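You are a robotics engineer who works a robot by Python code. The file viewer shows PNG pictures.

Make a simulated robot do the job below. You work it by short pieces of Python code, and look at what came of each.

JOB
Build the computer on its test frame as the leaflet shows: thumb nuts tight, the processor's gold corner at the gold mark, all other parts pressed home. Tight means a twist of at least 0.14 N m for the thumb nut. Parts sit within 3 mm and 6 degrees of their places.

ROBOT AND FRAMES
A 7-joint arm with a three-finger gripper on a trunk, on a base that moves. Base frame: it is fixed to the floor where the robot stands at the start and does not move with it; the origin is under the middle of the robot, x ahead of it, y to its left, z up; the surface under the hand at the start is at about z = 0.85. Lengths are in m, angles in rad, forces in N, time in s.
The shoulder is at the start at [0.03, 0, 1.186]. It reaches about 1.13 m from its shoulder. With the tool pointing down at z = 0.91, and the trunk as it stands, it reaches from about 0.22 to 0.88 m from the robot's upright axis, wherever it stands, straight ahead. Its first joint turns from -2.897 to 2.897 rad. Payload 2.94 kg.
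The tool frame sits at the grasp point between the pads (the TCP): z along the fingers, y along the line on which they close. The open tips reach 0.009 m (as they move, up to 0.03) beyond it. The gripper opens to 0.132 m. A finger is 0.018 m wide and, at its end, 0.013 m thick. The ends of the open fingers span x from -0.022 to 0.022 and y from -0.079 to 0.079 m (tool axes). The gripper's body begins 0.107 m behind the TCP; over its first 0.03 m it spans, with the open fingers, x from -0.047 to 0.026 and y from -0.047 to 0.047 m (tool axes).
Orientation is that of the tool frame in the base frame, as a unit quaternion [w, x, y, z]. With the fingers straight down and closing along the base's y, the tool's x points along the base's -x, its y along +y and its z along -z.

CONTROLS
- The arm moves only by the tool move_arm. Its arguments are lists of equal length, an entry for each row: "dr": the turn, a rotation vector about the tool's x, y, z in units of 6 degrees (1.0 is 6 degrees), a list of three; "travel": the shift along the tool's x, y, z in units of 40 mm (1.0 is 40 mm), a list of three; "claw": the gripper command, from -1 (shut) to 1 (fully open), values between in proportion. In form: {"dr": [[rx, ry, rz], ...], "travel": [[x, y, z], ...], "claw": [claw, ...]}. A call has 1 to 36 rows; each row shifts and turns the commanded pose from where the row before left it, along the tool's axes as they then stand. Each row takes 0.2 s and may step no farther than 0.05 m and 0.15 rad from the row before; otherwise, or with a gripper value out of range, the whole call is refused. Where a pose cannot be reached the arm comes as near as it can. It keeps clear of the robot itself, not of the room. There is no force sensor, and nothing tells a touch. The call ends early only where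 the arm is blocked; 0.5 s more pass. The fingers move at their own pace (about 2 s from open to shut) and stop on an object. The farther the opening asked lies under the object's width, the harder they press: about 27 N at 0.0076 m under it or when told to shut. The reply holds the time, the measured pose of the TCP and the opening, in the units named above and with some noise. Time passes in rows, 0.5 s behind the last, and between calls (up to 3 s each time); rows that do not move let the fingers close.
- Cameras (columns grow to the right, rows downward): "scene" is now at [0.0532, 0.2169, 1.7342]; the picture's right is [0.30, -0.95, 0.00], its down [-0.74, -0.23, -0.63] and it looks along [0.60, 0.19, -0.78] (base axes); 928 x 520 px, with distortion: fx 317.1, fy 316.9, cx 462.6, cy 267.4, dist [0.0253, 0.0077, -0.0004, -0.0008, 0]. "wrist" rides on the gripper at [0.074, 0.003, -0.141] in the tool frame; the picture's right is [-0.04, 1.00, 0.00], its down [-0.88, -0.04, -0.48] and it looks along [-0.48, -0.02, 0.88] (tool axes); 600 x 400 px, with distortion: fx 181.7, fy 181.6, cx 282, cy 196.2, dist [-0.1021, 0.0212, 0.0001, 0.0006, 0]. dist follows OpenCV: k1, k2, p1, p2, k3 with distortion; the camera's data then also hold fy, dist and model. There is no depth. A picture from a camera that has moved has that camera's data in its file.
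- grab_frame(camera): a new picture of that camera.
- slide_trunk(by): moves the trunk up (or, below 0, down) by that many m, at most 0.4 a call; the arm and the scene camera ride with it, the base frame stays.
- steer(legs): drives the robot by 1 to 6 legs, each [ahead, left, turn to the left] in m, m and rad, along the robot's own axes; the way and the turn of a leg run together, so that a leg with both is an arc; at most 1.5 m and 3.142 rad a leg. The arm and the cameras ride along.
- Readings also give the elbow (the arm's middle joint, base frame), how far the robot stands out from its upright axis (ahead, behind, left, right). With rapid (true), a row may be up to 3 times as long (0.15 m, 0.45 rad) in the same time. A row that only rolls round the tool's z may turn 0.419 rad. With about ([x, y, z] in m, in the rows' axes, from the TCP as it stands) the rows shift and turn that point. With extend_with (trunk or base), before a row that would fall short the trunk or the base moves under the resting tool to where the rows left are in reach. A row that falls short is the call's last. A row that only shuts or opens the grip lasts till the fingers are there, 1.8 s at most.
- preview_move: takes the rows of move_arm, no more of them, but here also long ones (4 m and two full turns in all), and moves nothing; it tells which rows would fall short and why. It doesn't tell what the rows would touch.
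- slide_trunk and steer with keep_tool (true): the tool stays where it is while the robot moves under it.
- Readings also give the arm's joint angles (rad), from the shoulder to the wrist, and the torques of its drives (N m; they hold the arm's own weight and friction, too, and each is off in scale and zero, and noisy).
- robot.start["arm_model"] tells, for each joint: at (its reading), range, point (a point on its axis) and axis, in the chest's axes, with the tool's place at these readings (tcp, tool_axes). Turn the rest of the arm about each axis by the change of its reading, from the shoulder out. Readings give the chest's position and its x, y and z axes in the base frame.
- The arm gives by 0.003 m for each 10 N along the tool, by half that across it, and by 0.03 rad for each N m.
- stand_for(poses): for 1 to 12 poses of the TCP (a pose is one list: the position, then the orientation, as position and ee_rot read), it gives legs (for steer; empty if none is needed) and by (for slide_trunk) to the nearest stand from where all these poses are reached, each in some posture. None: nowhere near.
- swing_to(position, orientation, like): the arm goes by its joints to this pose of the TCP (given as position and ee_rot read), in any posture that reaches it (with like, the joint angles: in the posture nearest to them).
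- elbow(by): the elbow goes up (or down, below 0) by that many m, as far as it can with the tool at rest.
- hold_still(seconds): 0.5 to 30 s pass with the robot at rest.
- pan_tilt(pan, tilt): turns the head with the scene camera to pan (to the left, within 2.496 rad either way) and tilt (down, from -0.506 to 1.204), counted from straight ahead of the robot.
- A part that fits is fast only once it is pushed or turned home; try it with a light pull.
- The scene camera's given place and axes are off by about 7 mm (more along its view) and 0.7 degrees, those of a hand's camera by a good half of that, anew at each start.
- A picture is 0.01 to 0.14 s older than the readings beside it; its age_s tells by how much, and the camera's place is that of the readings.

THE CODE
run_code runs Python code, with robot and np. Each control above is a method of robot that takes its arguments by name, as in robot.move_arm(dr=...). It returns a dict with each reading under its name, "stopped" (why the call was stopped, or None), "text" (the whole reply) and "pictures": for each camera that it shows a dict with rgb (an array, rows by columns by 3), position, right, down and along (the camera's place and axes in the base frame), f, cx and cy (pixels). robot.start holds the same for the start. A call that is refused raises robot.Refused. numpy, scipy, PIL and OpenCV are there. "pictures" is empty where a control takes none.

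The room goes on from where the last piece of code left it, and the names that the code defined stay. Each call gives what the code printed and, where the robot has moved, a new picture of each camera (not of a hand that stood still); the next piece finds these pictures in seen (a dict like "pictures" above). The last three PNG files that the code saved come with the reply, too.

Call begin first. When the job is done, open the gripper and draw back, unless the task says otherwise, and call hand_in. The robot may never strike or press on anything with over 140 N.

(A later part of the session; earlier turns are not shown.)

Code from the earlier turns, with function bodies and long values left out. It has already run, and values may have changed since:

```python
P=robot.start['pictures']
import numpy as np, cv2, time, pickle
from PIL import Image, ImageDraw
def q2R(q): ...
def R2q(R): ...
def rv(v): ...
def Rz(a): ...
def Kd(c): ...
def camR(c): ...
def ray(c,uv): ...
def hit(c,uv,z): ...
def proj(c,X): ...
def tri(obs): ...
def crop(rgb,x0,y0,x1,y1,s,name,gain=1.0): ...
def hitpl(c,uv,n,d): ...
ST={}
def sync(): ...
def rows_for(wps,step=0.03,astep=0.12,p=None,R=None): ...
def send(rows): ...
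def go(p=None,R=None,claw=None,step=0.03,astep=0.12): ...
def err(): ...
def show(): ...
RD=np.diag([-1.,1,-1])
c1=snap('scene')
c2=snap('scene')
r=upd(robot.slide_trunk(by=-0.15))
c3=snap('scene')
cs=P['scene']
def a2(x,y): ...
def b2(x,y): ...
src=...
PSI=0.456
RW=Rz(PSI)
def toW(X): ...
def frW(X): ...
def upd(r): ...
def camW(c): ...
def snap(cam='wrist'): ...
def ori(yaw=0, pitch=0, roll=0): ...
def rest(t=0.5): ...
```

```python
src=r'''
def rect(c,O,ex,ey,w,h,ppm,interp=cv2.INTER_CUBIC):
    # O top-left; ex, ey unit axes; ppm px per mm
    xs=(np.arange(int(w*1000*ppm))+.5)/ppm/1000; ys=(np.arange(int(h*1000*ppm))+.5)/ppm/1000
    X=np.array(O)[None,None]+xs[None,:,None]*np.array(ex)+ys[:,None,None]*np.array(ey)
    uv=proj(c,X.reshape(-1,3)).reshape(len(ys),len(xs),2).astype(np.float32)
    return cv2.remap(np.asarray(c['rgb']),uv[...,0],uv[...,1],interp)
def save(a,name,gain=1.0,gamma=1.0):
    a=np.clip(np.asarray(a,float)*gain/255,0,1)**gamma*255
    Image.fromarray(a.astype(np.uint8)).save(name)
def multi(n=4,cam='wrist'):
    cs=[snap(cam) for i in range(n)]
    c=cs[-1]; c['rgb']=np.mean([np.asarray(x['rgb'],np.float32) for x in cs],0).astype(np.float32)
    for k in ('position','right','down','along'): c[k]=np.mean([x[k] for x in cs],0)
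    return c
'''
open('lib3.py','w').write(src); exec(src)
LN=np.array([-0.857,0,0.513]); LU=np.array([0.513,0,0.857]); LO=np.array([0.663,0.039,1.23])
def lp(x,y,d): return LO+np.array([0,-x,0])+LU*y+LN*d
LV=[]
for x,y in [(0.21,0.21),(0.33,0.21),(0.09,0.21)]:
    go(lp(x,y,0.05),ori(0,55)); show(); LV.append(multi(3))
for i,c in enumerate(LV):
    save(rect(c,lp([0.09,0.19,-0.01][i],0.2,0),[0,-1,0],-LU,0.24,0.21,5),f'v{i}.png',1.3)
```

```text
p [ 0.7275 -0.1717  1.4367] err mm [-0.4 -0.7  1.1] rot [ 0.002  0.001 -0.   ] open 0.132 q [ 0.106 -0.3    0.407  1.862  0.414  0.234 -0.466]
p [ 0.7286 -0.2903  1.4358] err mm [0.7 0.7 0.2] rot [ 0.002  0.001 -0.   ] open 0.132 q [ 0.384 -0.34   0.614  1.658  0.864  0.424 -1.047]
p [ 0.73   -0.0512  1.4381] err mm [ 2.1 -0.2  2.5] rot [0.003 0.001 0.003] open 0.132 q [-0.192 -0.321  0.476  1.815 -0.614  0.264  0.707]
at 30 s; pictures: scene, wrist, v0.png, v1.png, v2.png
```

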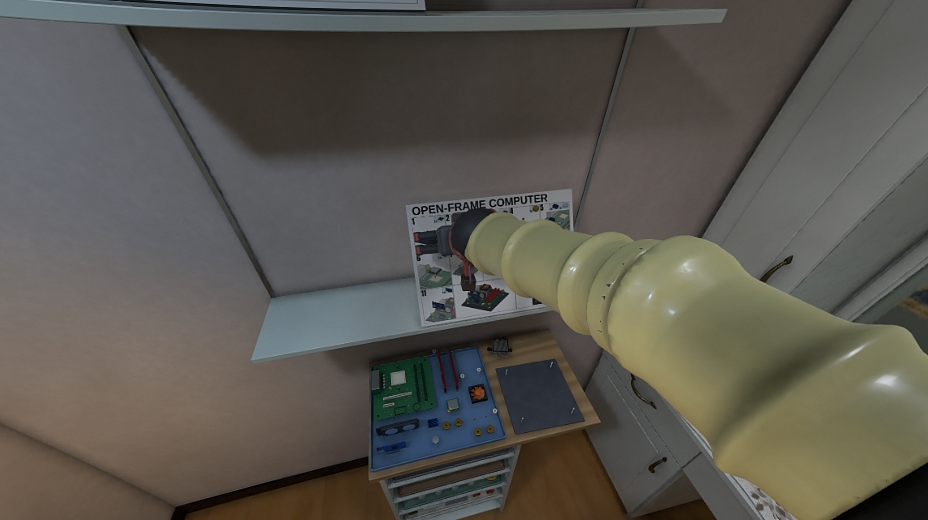

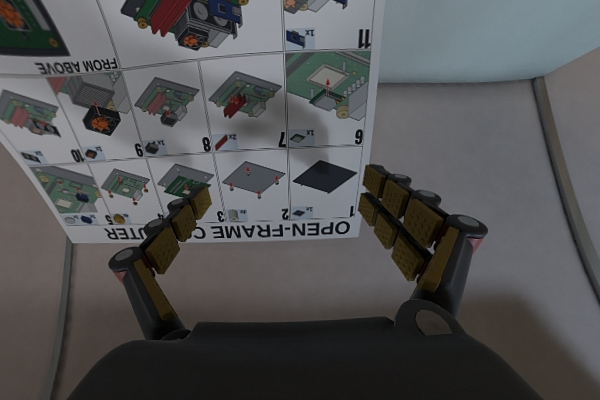

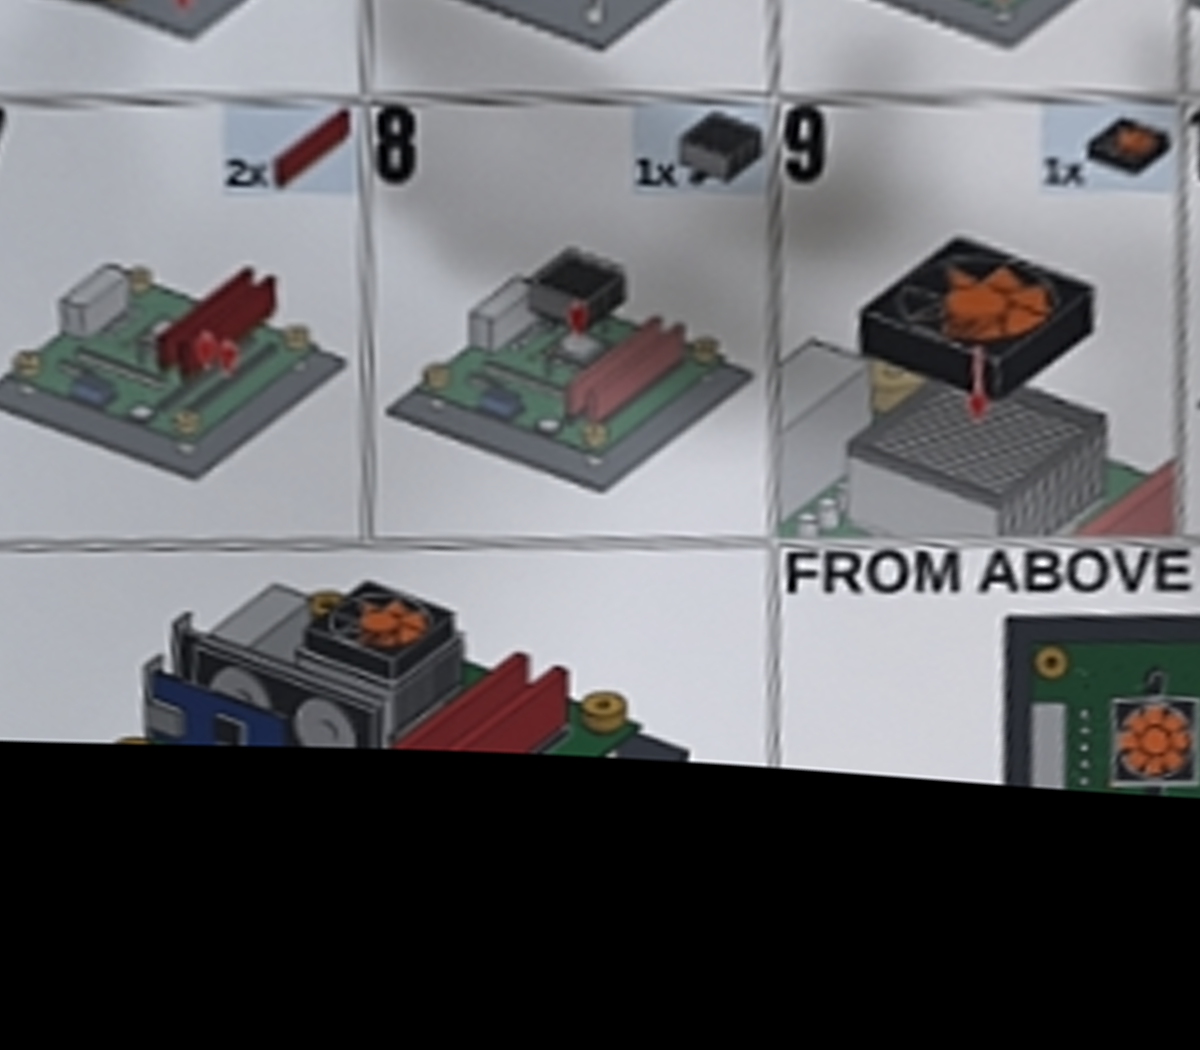

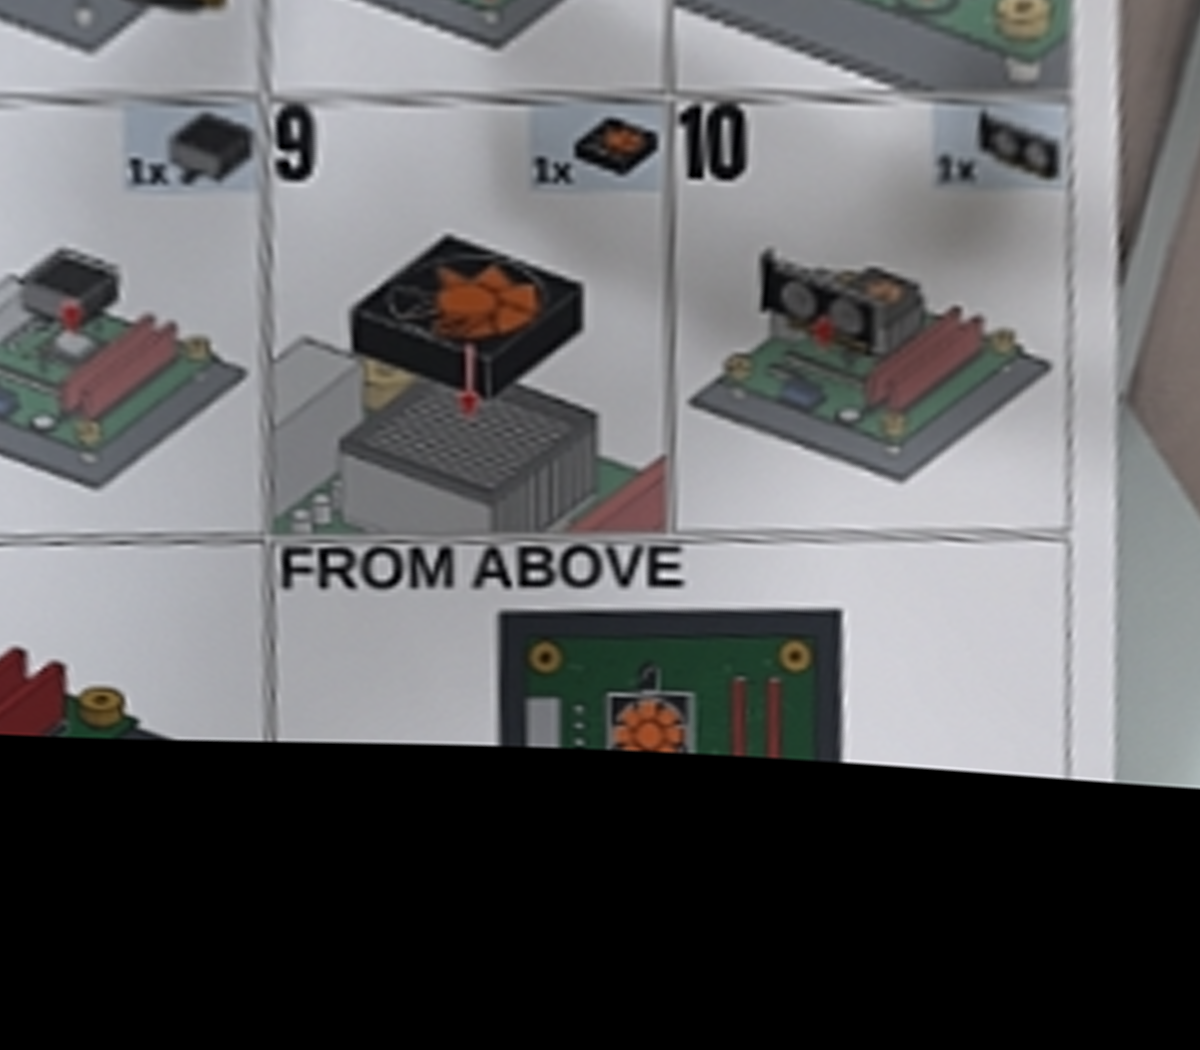

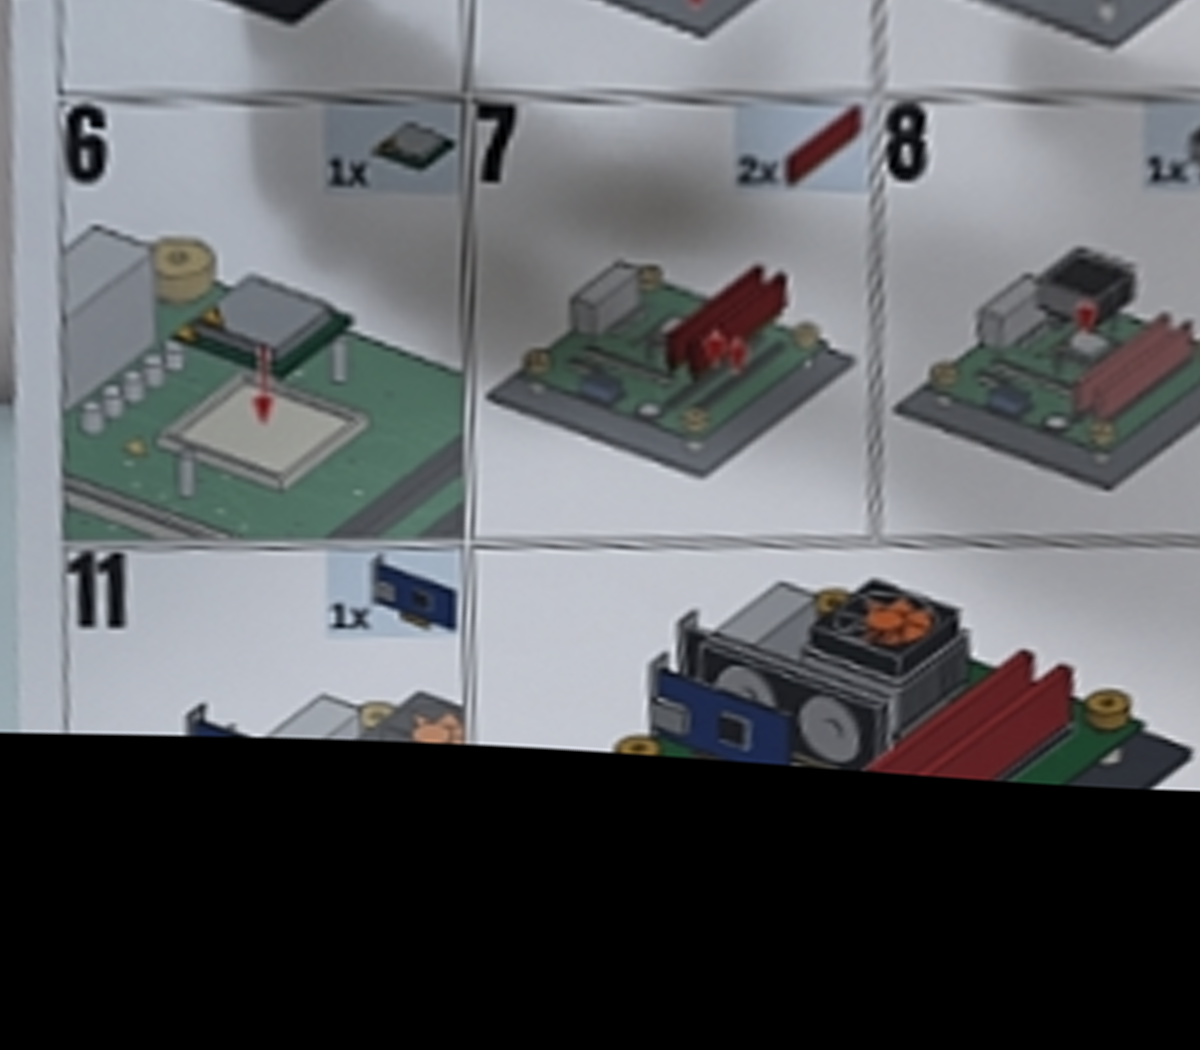

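```python
LB=[]
for x,y in [(0.06,0.125),(0.17,0.125),(0.32,0.125)]:
    go(lp(x,y,0.045),ori(0,55)); LB.append(multi(4))
for i,c in enumerate(LB):
    save(rect(c,lp([0.0,0.10,0.26][i],0.1,0),[0,-1,0],-LU,0.14,0.105,8),f'v{i}.png',1.3,0.8)
```

```text
at 35 s; pictures: scene, wrist, v0.png, v1.png, v2.png
```

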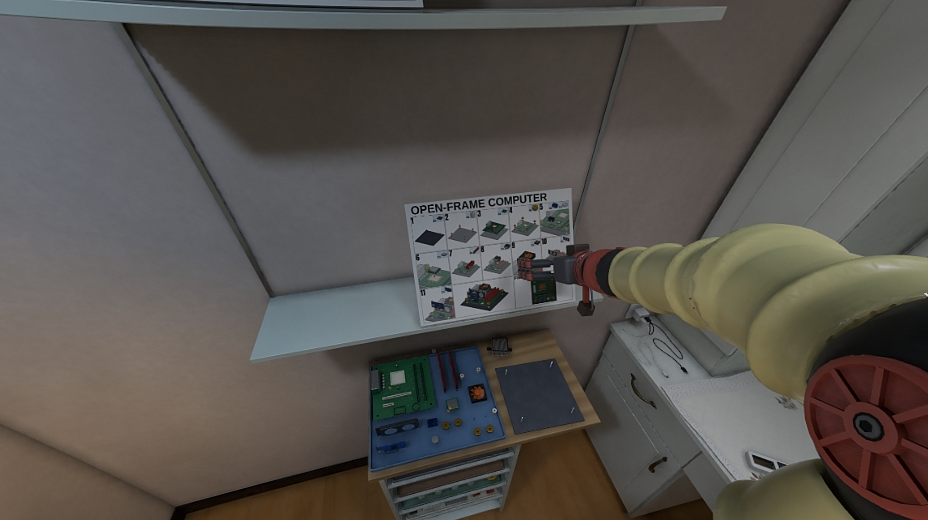

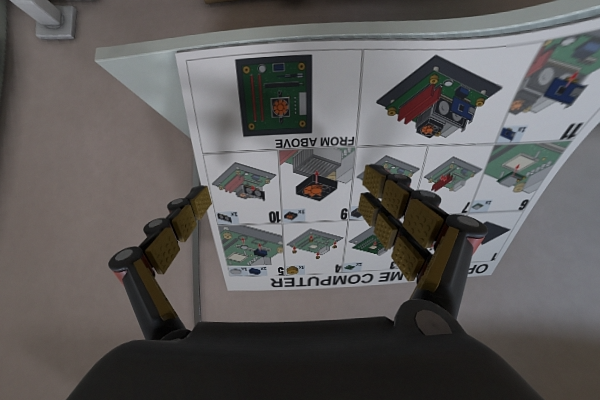

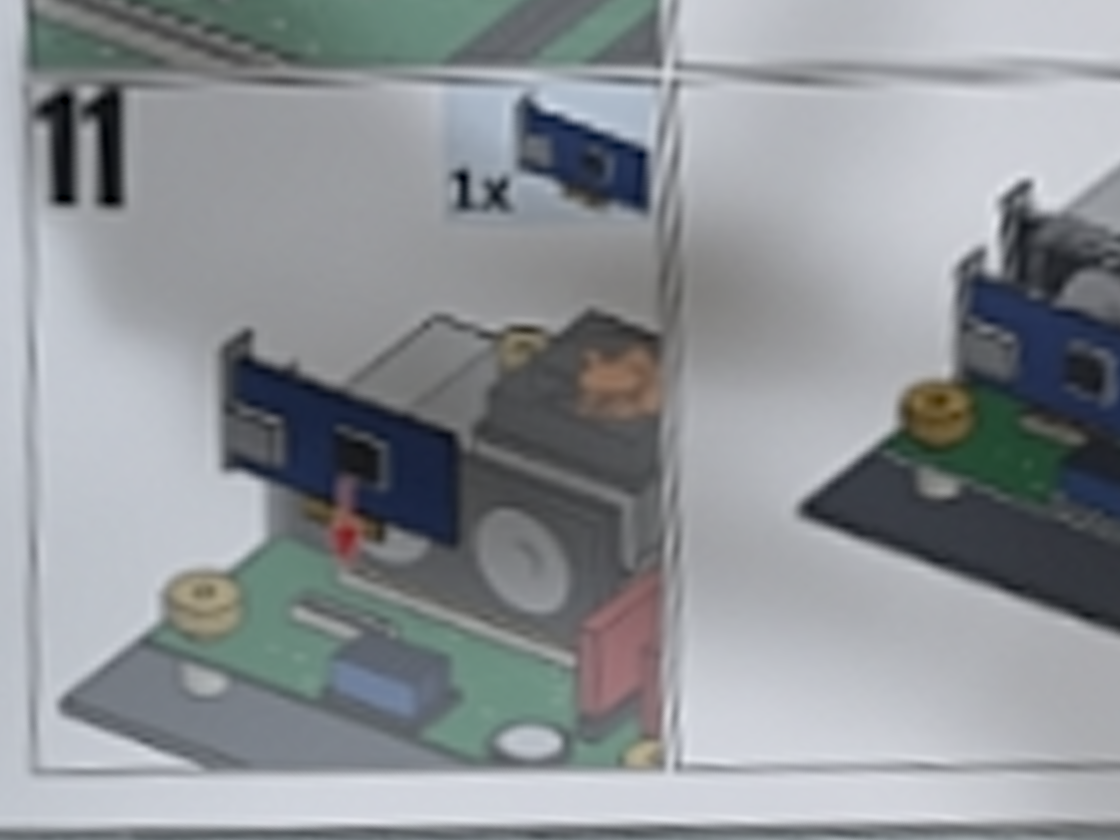

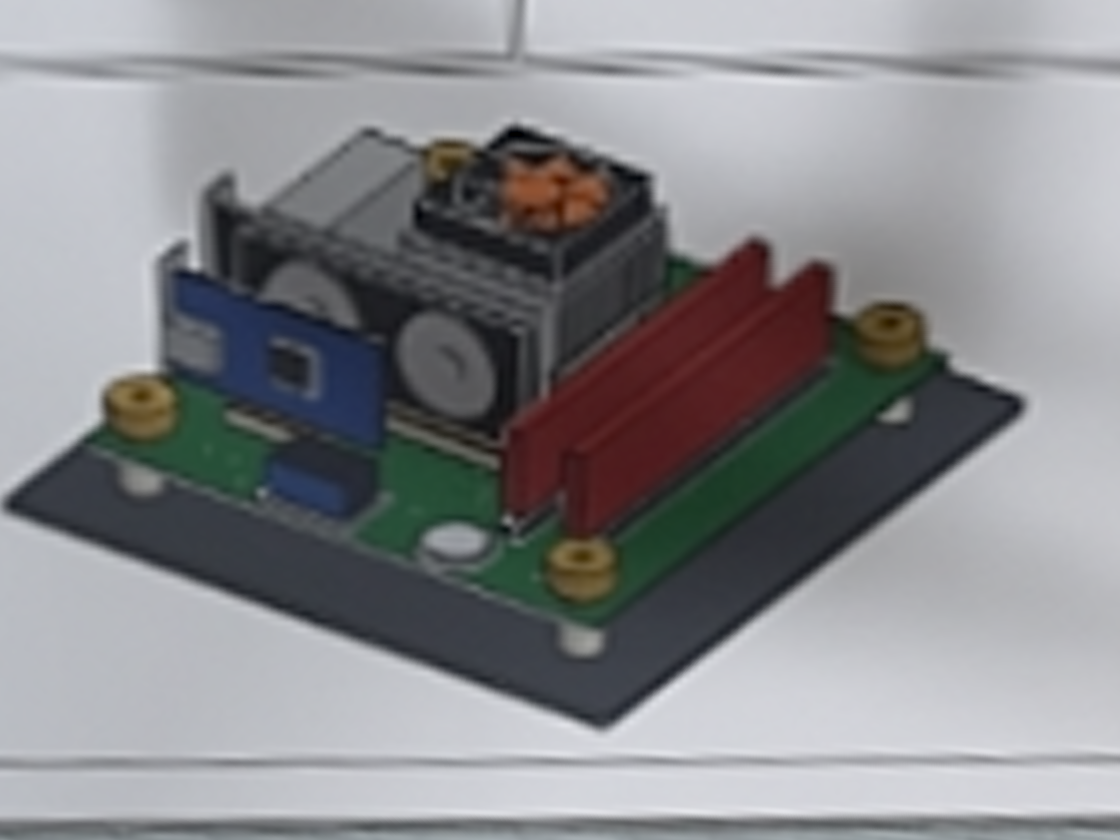

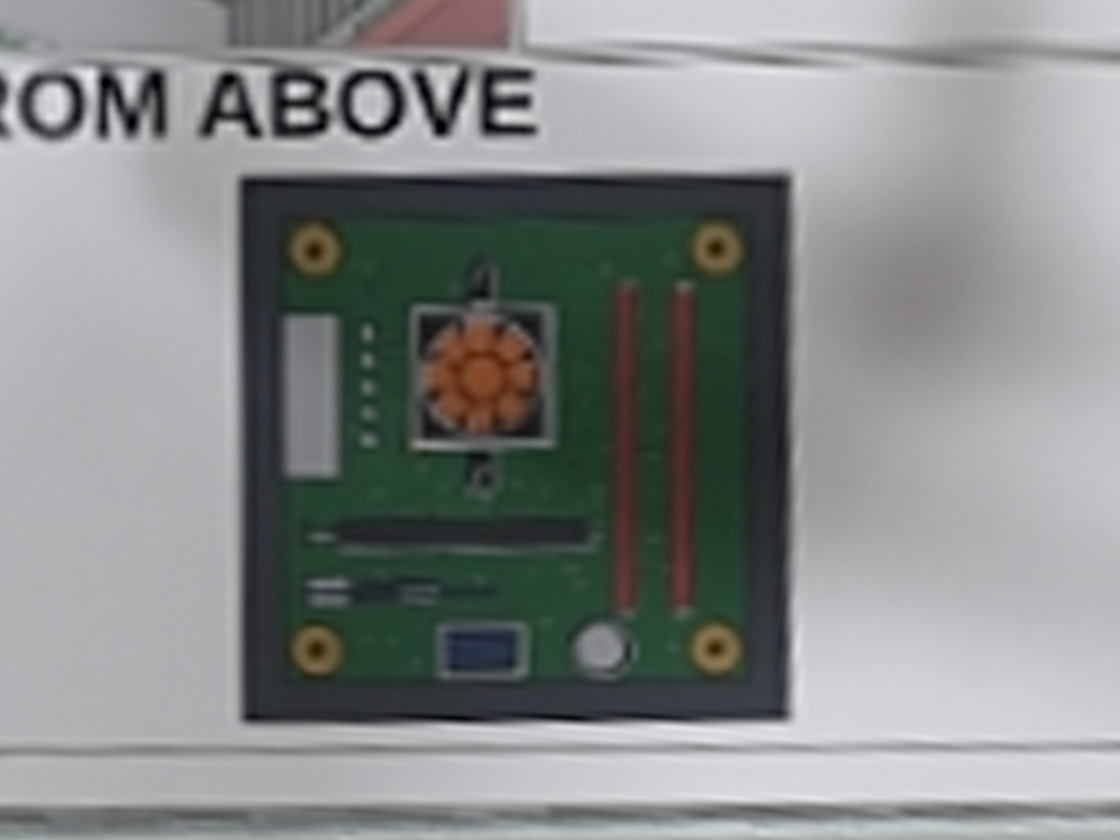

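```python
LT=[]
for x,y in [(0.36,0.29),(0.24,0.29),(0.09,0.29)]:
    go(lp(x,y,0.045),ori(0,55)); LT.append(multi(4))
for i,c in enumerate(LT):
    save(rect(c,lp([0.25,0.16,0.0][i],0.28,0),[0,-1,0],-LU,0.175,0.105,7),f'v{i}.png',1.3,0.8)
go([0.55,-0.15,1.46],ori(0,40))
robot.pan_tilt(pan=-0.1,tilt=0.0)
```

```text
at 44 s; pictures: scene, wrist, v0.png, v1.png, v2.png
```

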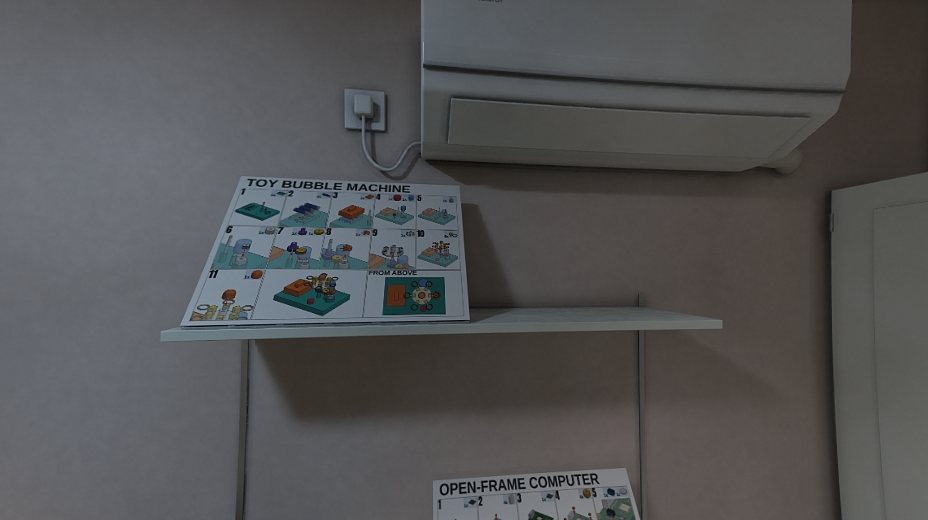

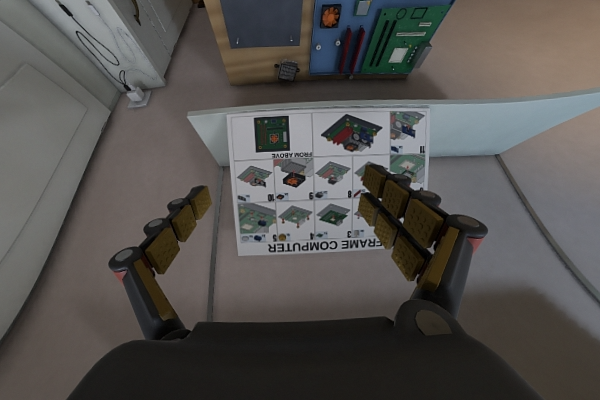

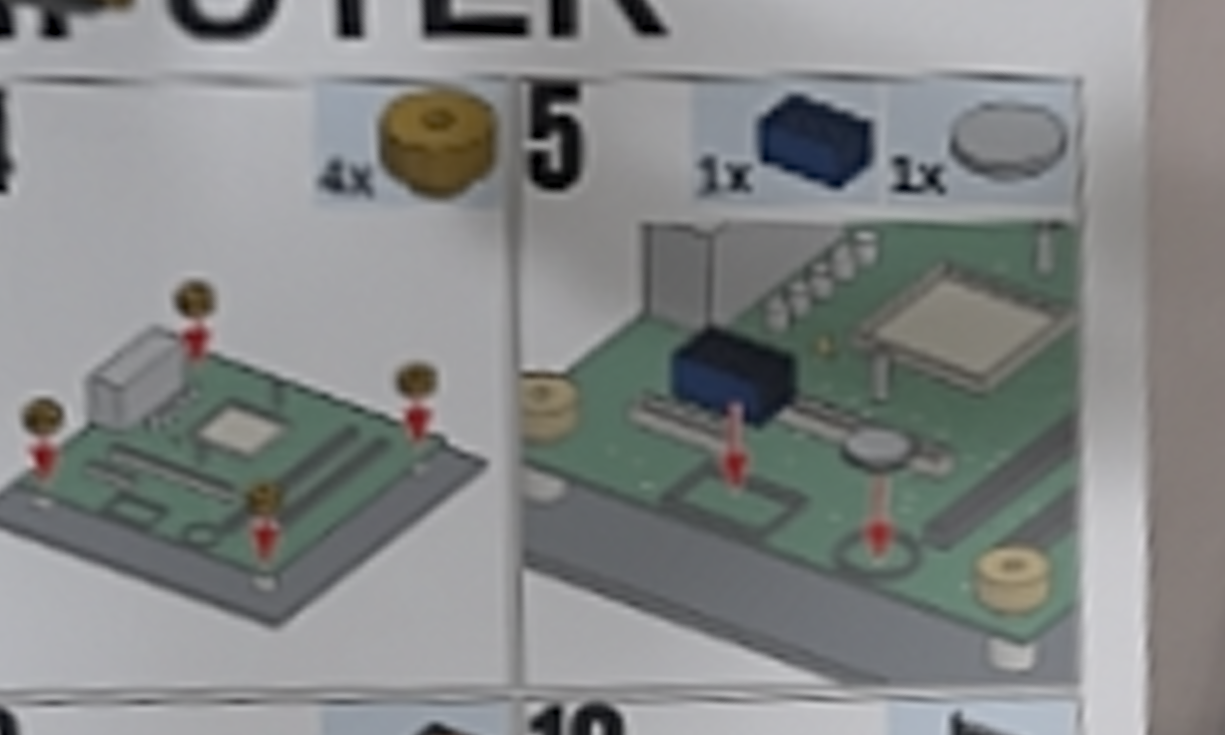

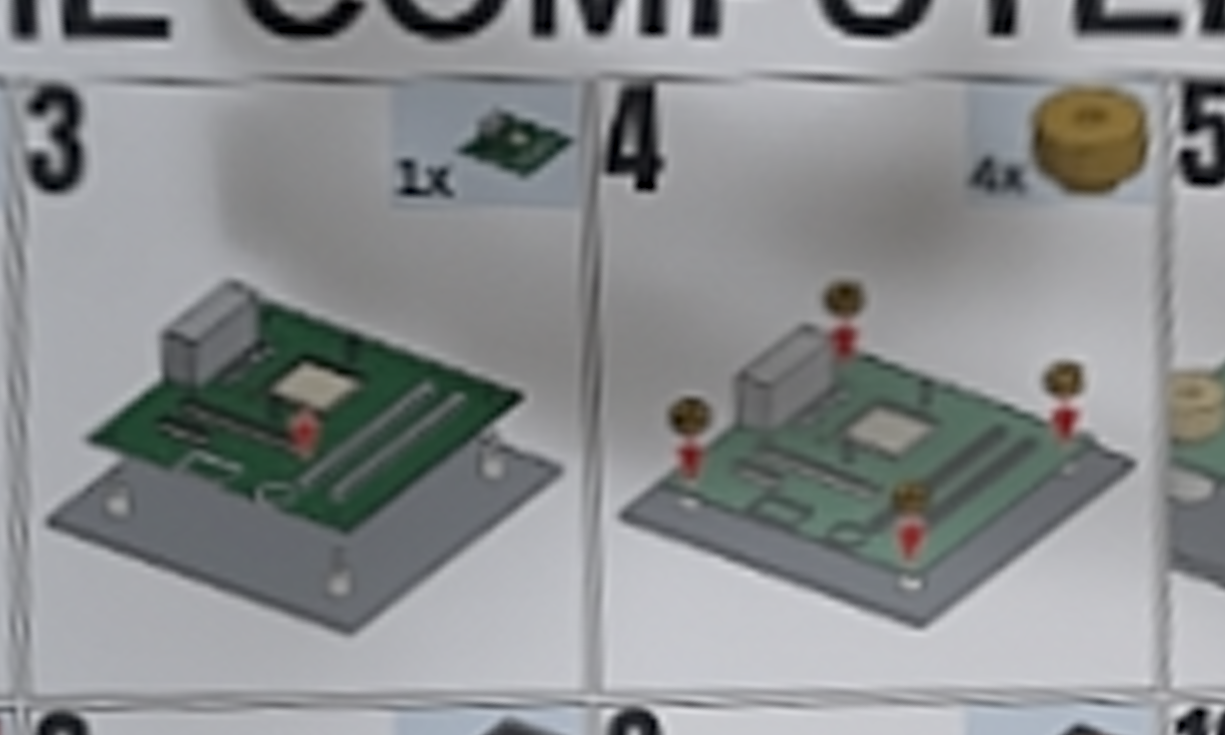

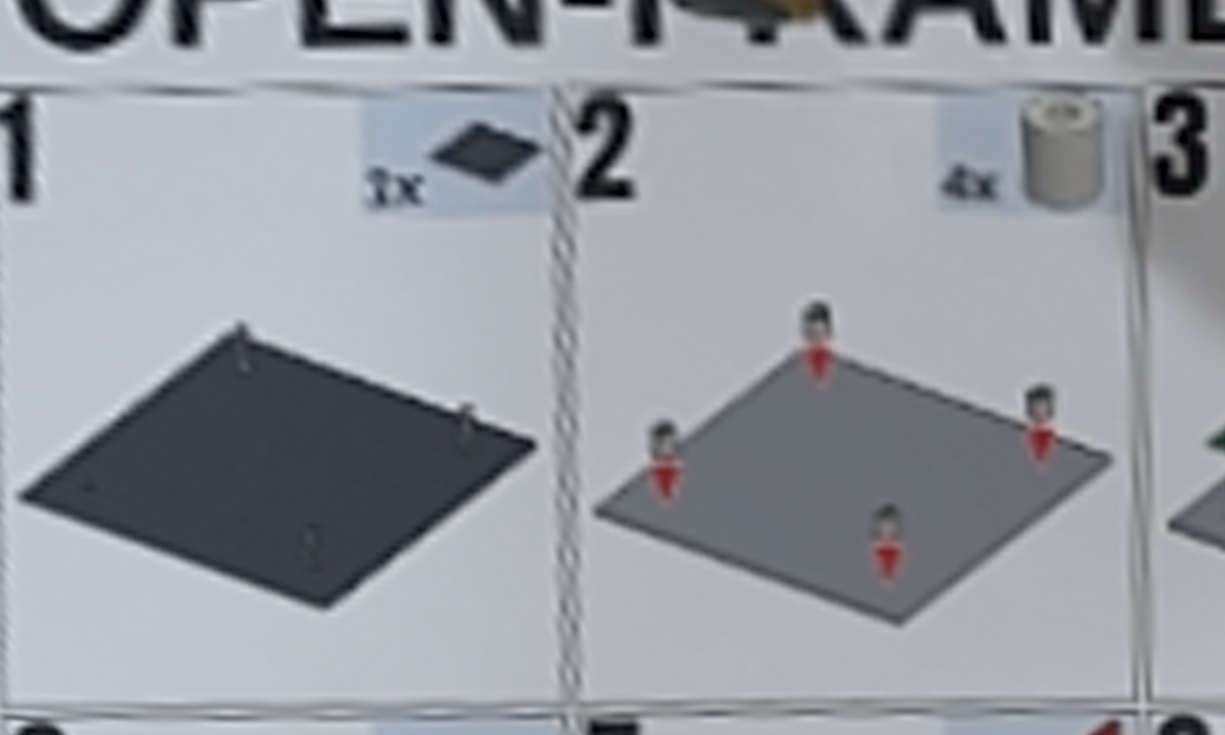

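```python
go([0.46,-0.15,1.40],ori(0,0))
go([0.46,-0.15,1.28],ori(0,0))
upd(robot.slide_trunk(by=-0.25)); sync(); show(); print(ST['r']['text'])
upd(robot.pan_tilt(pan=-0.3,tilt=0.85))
src=r'''
AM=robot.start['arm_model']
def fk(q,r=None):
    r=ST['r'] if r is None else r
    C=RW.T@np.array(r['chest axes']).T; cp=toW(r['chest position'])
    R=np.eye(3); t=np.zeros(3); pts=[]; axs=[]
    for i in range(7):
        p=np.array(AM['point'][i]); a=np.array(AM['axis'][i]); a=a/np.linalg.norm(a)
        pts.append(cp+C@(R@p+t)); axs.append(C@R@a)
        Ri=rv(a*(q[i]-AM['at'][i])); t=t+R@(p-Ri@p); R=R@Ri
    return np.array(pts),np.array(axs),cp+C@(R@np.array(AM['tcp'])+t),C@R@np.array(AM['tool_axes']).T
'''
open('lib4.py','w').write(src); exec(src)
pts,axs,tcp,Rt=fk(ST['q']); print(pts,tcp,ST['p'])
c=snap('scene')
im=Image.fromarray(c['rgb']).resize((928*3,520*3),Image.BICUBIC); d=ImageDraw.Draw(im)
def sph(d,c,X,r,s=3,col='cyan'):
    v=X-c['position']; L=np.linalg.norm(v); v/=L; e1=np.cross(v,[0,0,1]); e1/=np.linalg.norm(e1); e2=np.cross(v,e1); th=np.linspace(0,2*np.pi,60)
    uv=(proj(c,X+r*(np.outer(np.cos(th),e1)+np.outer(np.sin(th),e2)))+.5)*s; d.line([tuple(x) for x in uv],fill=col)
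sph(d,c,pts[5],0.045); sph(d,c,pts[5],0.055,col='red')
for k in (0.1,0.2): sph(d,c,pts[5]-axs[4]*k,0.05)
u0=proj(c,pts[5])*3
im.crop((u0[0]-350,u0[1]-250,u0[0]+650,u0[1]+550)).save('a.png')
```

```text
p [ 0.5639 -0.2686  1.0752] err mm [0. 0. 0.] rot [0. 0. 0.] open 0.132 q [ 0.412 -0.096 -0.042  2.217 -2.815 -0.7    2.499]
time: 50.8
position: [0.6246, 0.0072, 1.0752]
ee_rot: [0.207, -0.226, 0.95, 0.065]
opening: 0.132
joint angles: [0.412, -0.096, -0.042, 2.217, -2.815, -0.7, 2.499]
joint torques: [0.58, -11.59, -13.88, -14.08, 0.81, 0.68, -0.02]
elbow: [0.1437, -0.0702, 1.4844]
trunk travel left (down, up): [-0.096, 0.444]
robot x, y, heading: [0.1301, -0.0786, 0.447]
stands out: [0.507, 0.29, 0.272, 0.27]
chest position: [0.13, -0.0799, 1.0335]
chest axes: [[0.8997, 0.4366, -0.0024], [-0.4366, 0.8997, -0.0002], [0.0021, 0.0012, 1.0]]
head pan, tilt: [-0.101, -0.002]
[[ 0.1078 -0.1306  0.8565]
 [ 0.1076 -0.1309  1.0345]
 [ 0.0878 -0.1225  1.2571]
 [ 0.0971 -0.1271  1.4842]
 [ 0.2211 -0.182   1.4563]
 [ 0.4454 -0.2814  1.3198]
 [ 0.4752 -0.2787  1.2565]] [ 0.5594 -0.2712  1.0774] [ 0.5639 -0.2686  1.0748]
at 52 s; pictures: scene, wrist, a.png
```

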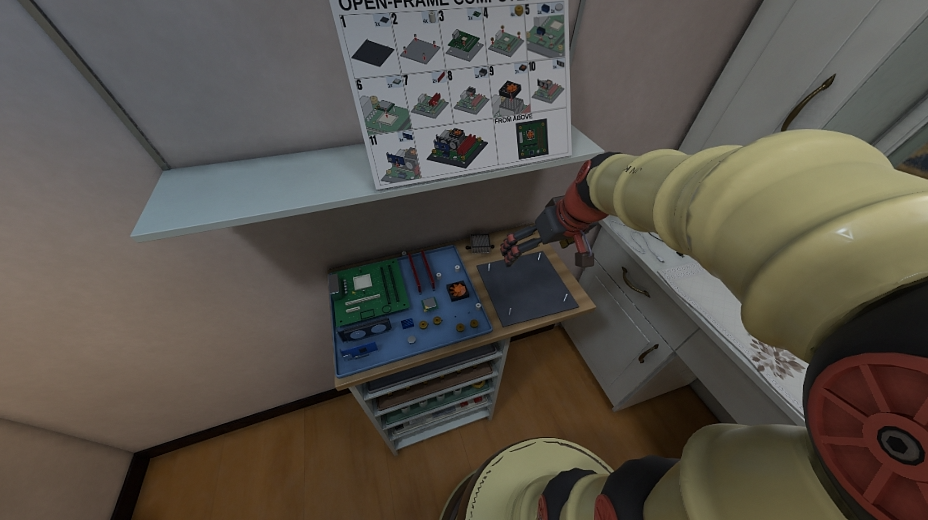

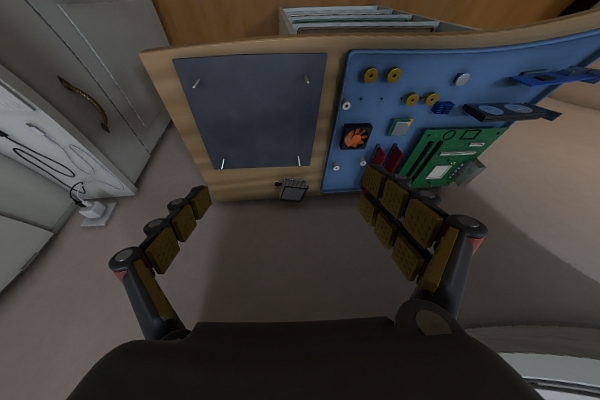

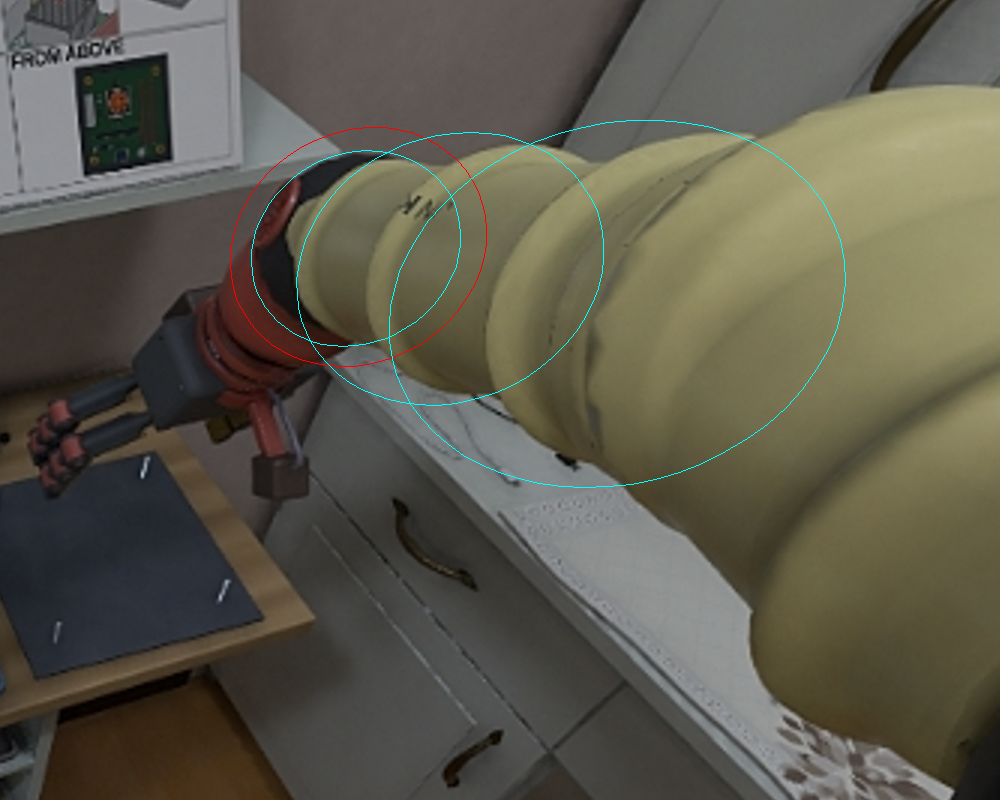

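```python
src=r'''
KNOWN=('time','position','ee_rot','opening','joint angles','joint torques','elbow','joints allow','trunk travel','robot x','stands out','chest','head pan')
def odd(r): return [l for l in r['text'].split('\n') if not l.startswith(KNOWN)]
def args(ch): return dict(dr=[[float(x) for x in a[0]] for a in ch],travel=[[float(x) for x in a[1]] for a in ch],claw=[float(a[2]) for a in ch])
TOL=[0.012,0.06]
def send(rows):
    r=None
    for i in range(0,len(rows),36):
        ch=rows[i:i+36]
        r=upd(robot.move_arm(**args(ch)))
        ST['cp'],ST['cR'],ST['claw']=ch[-1][3],ch[-1][4],ch[-1][2]
        o=odd(r)
        if o: print('NOTE',o)
        e,a=err()
        if r.get('stopped') or np.linalg.norm(e)>TOL[0] or np.linalg.norm(a)>TOL[1]:
            print(r['text'],e,a); sync(); raise RuntimeError('move not as commanded')
    return r
def prev(wps,step=0.05,astep=0.14):
    rows=rows_for(wps,step,astep); return robot.preview_move(**args(rows[:36]))
'''
open('lib5.py','w').write(src); exec(src)
Lc=[toW(tri(o)[0]) for o in ([(c1,(484,274)),(c2,a2(421,592)),(c3,b2(404,560))],)]
print(proj(c,Lc[0]),proj(c,[0.6696,-0.4606,1.2245]))
crop(c,320,0,620,220,4,'a.png')
print(prev([([0.42,-0.2,1.12],ST['R'],1)]))
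print(robot.stand_for(poses=[list(frW([0.4,-0.13,1.12]))+R2q(RW@ori())]))
```

```text
[375.8171 189.6586] [603.6396 150.4151]
{'stopped': None, 'text': 'would fall short: row 4 (row 4: joint 5 at its end (1 is at the shoulder); short by 0.022 m and 0.0 rad; another posture of the arm reaches the last pose; with extend_with the robot looks for a place from which the rows are in reach)', 'would fall short': 'row 4 (row 4: joint 5 at its end (1 is at the shoulder); short by 0.022 m and 0.0 rad; another posture of the arm reaches the last pose; with extend_with the robot looks for a place from which the rows are in reach)', 'pictures': {}}
{'stopped': None, 'text': 'legs: []\nby: 0.0', 'legs': [], 'by': 0.0, 'pictures': {}}
at 52 s; pictures: scene, wrist, a.png
```

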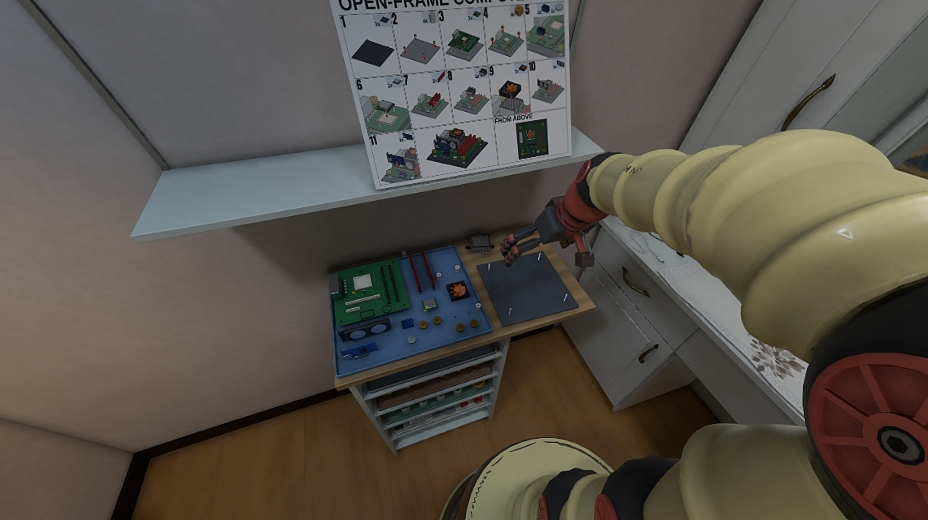

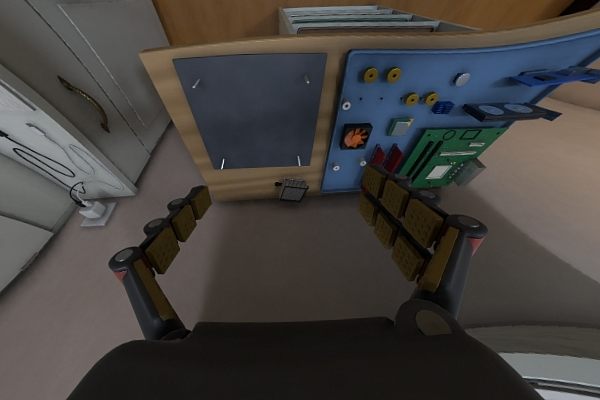

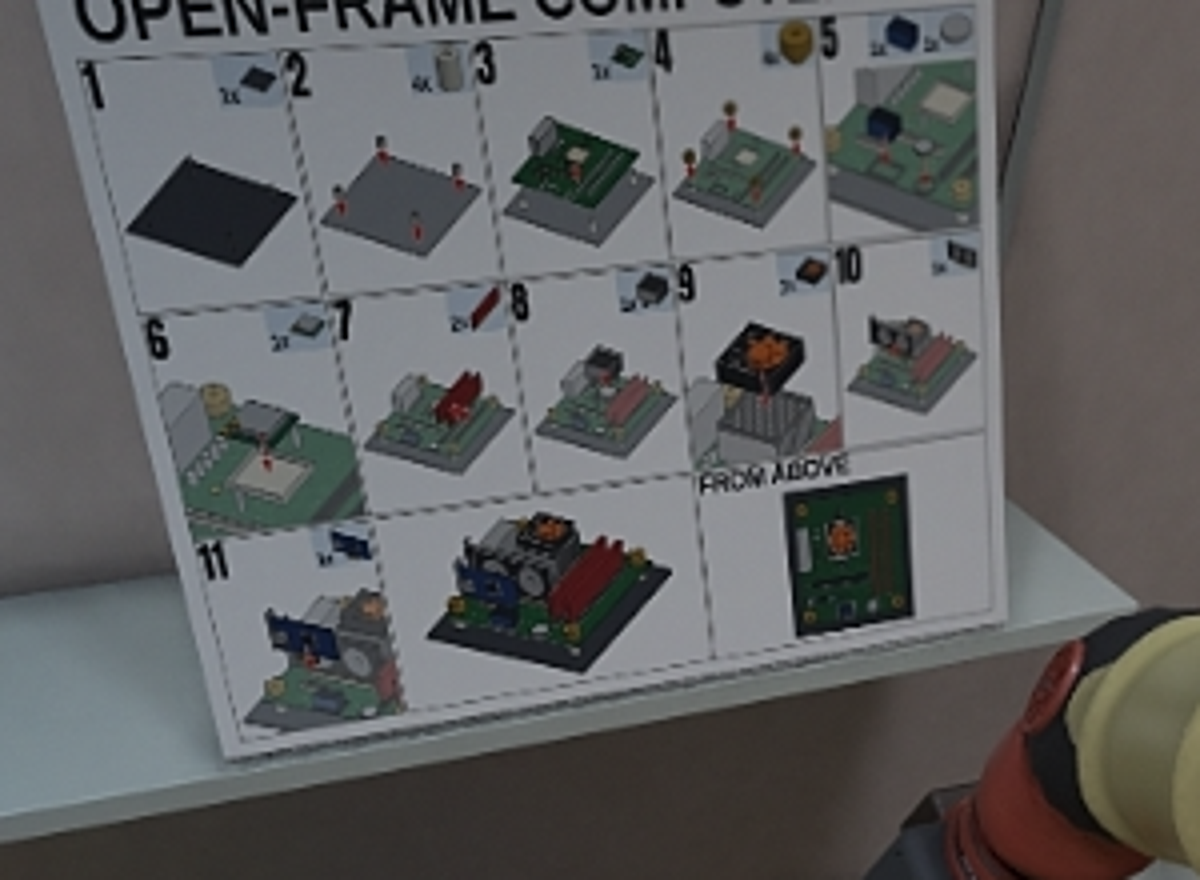

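```python
wp=[([0.35,-0.235,1.08],ori(-15,3),1)]
pv=prev(wp); print(pv['text'])
if 'row' not in pv['text'].split('(')[0]:
    go(*wp[0]); show()
    r=upd(robot.swing_to(position=list(frW([0.35,-0.2,1.08])),orientation=R2q(RW@ori(0,0)),like=[0.3,-0.4,0.4,2.2,0,1.0,-0.3])); sync(); show(); print(odd(r))
```

```text
would fall short: row 1, 2, 3, 4, 5 (row 1: joint 5 at its end (1 is at the shoulder); short by 0.017 m and 0.035 rad; another posture of the arm reaches the last pose; with extend_with the robot looks for a place from which the rows are in reach)
at 52 s; pictures: scene, wrist
```

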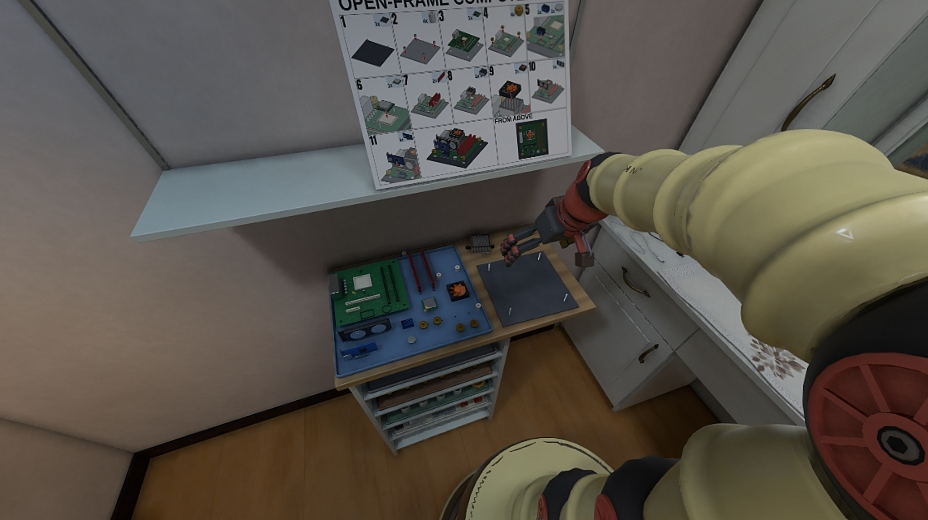

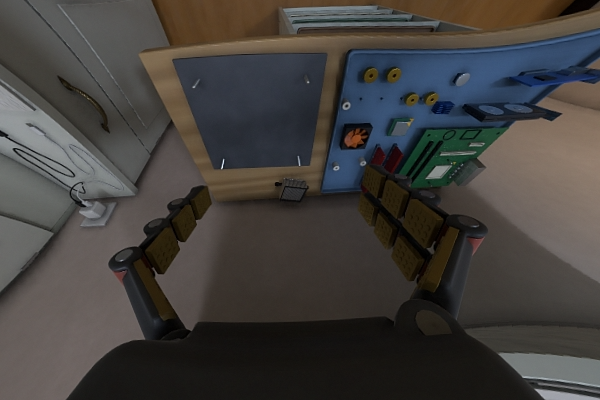

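```python
q0=ST['q'].copy(); q1=np.array([0.412,-0.45,0.35,2.25,-2.6,-0.95,2.5])
f0=fk(q0); wp=[]
for s in np.linspace(0.2,1,5):
    f=fk(q0+(q1-q0)*s); wp.append((f[2]-f0[2]+ST['p'],f[3]@f0[3].T@ST['R'],1)); print(f[2],f[0][5])
pv=prev(wp); print(pv['text'])
```

```text
[ 0.5355 -0.2487  1.067 ] [ 0.4305 -0.2747  1.3122]
[ 0.5118 -0.2258  1.057 ] [ 0.4157 -0.2679  1.3036]
[ 0.4887 -0.2028  1.0474] [ 0.4011 -0.2613  1.2939]
[ 0.4661 -0.1797  1.0384] [ 0.3867 -0.2548  1.2831]
[ 0.4442 -0.1567  1.0299] [ 0.3727 -0.2484  1.2713]
every row is in reach
at 52 s; pictures: scene, wrist
```

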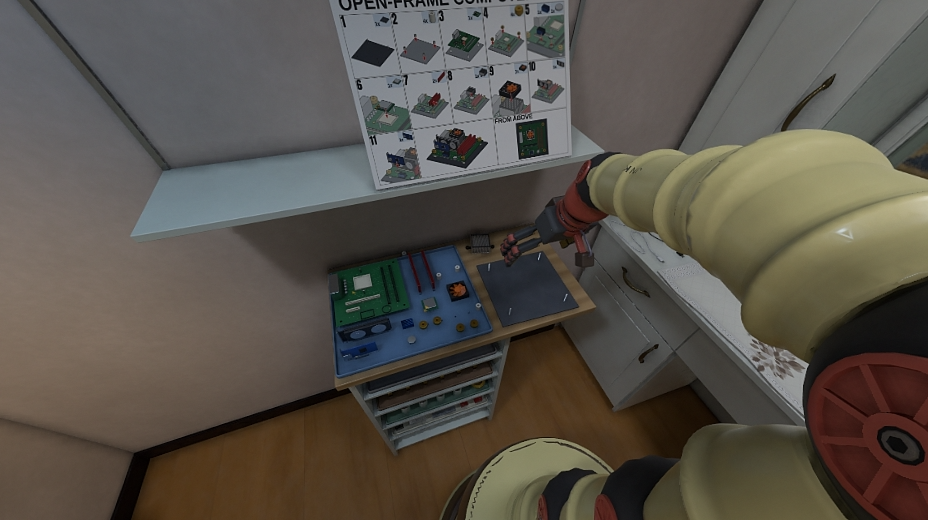

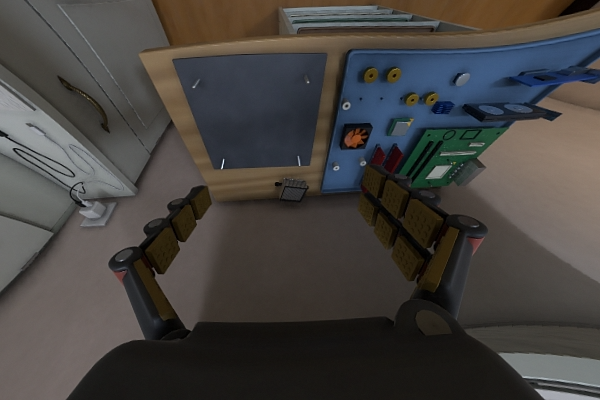

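```python
send(rows_for(wp)); show()
r=upd(robot.swing_to(position=list(frW([0.37,-0.23,1.03])),orientation=R2q(RW@ori(0,0)),like=[0.38,-0.45,0.35,2.25,0,1.0,-0.38])); sync(); show(); print(odd(r))
c=snap('scene'); pts,axs,tcp,Rt=fk(ST['q'])
im=Image.fromarray(c['rgb']).resize((928*3,520*3),Image.BICUBIC); d=ImageDraw.Draw(im)
sph(d,c,pts[5],0.045); sph(d,c,pts[5],0.055,col='red')
u0=proj(c,pts[5])*3
im.crop((u0[0]-450,u0[1]-250,u0[0]+550,u0[1]+550)).save('a.png')
```

```text
p [ 0.4485 -0.1538  1.0262] err mm [-0.2  0.3 -1. ] rot [-0.003  0.001 -0.   ] open 0.132 q [ 0.405 -0.253  0.003  2.435 -2.592 -0.916  2.487]
p [ 0.3694 -0.2295  1.0304] err mm [0. 0. 0.] rot [0. 0. 0.] open 0.132 q [ 0.365 -0.344  0.019  2.381 -0.002  1.086 -0.37 ]
[]
at 60 s; pictures: scene, wrist, a.png
```

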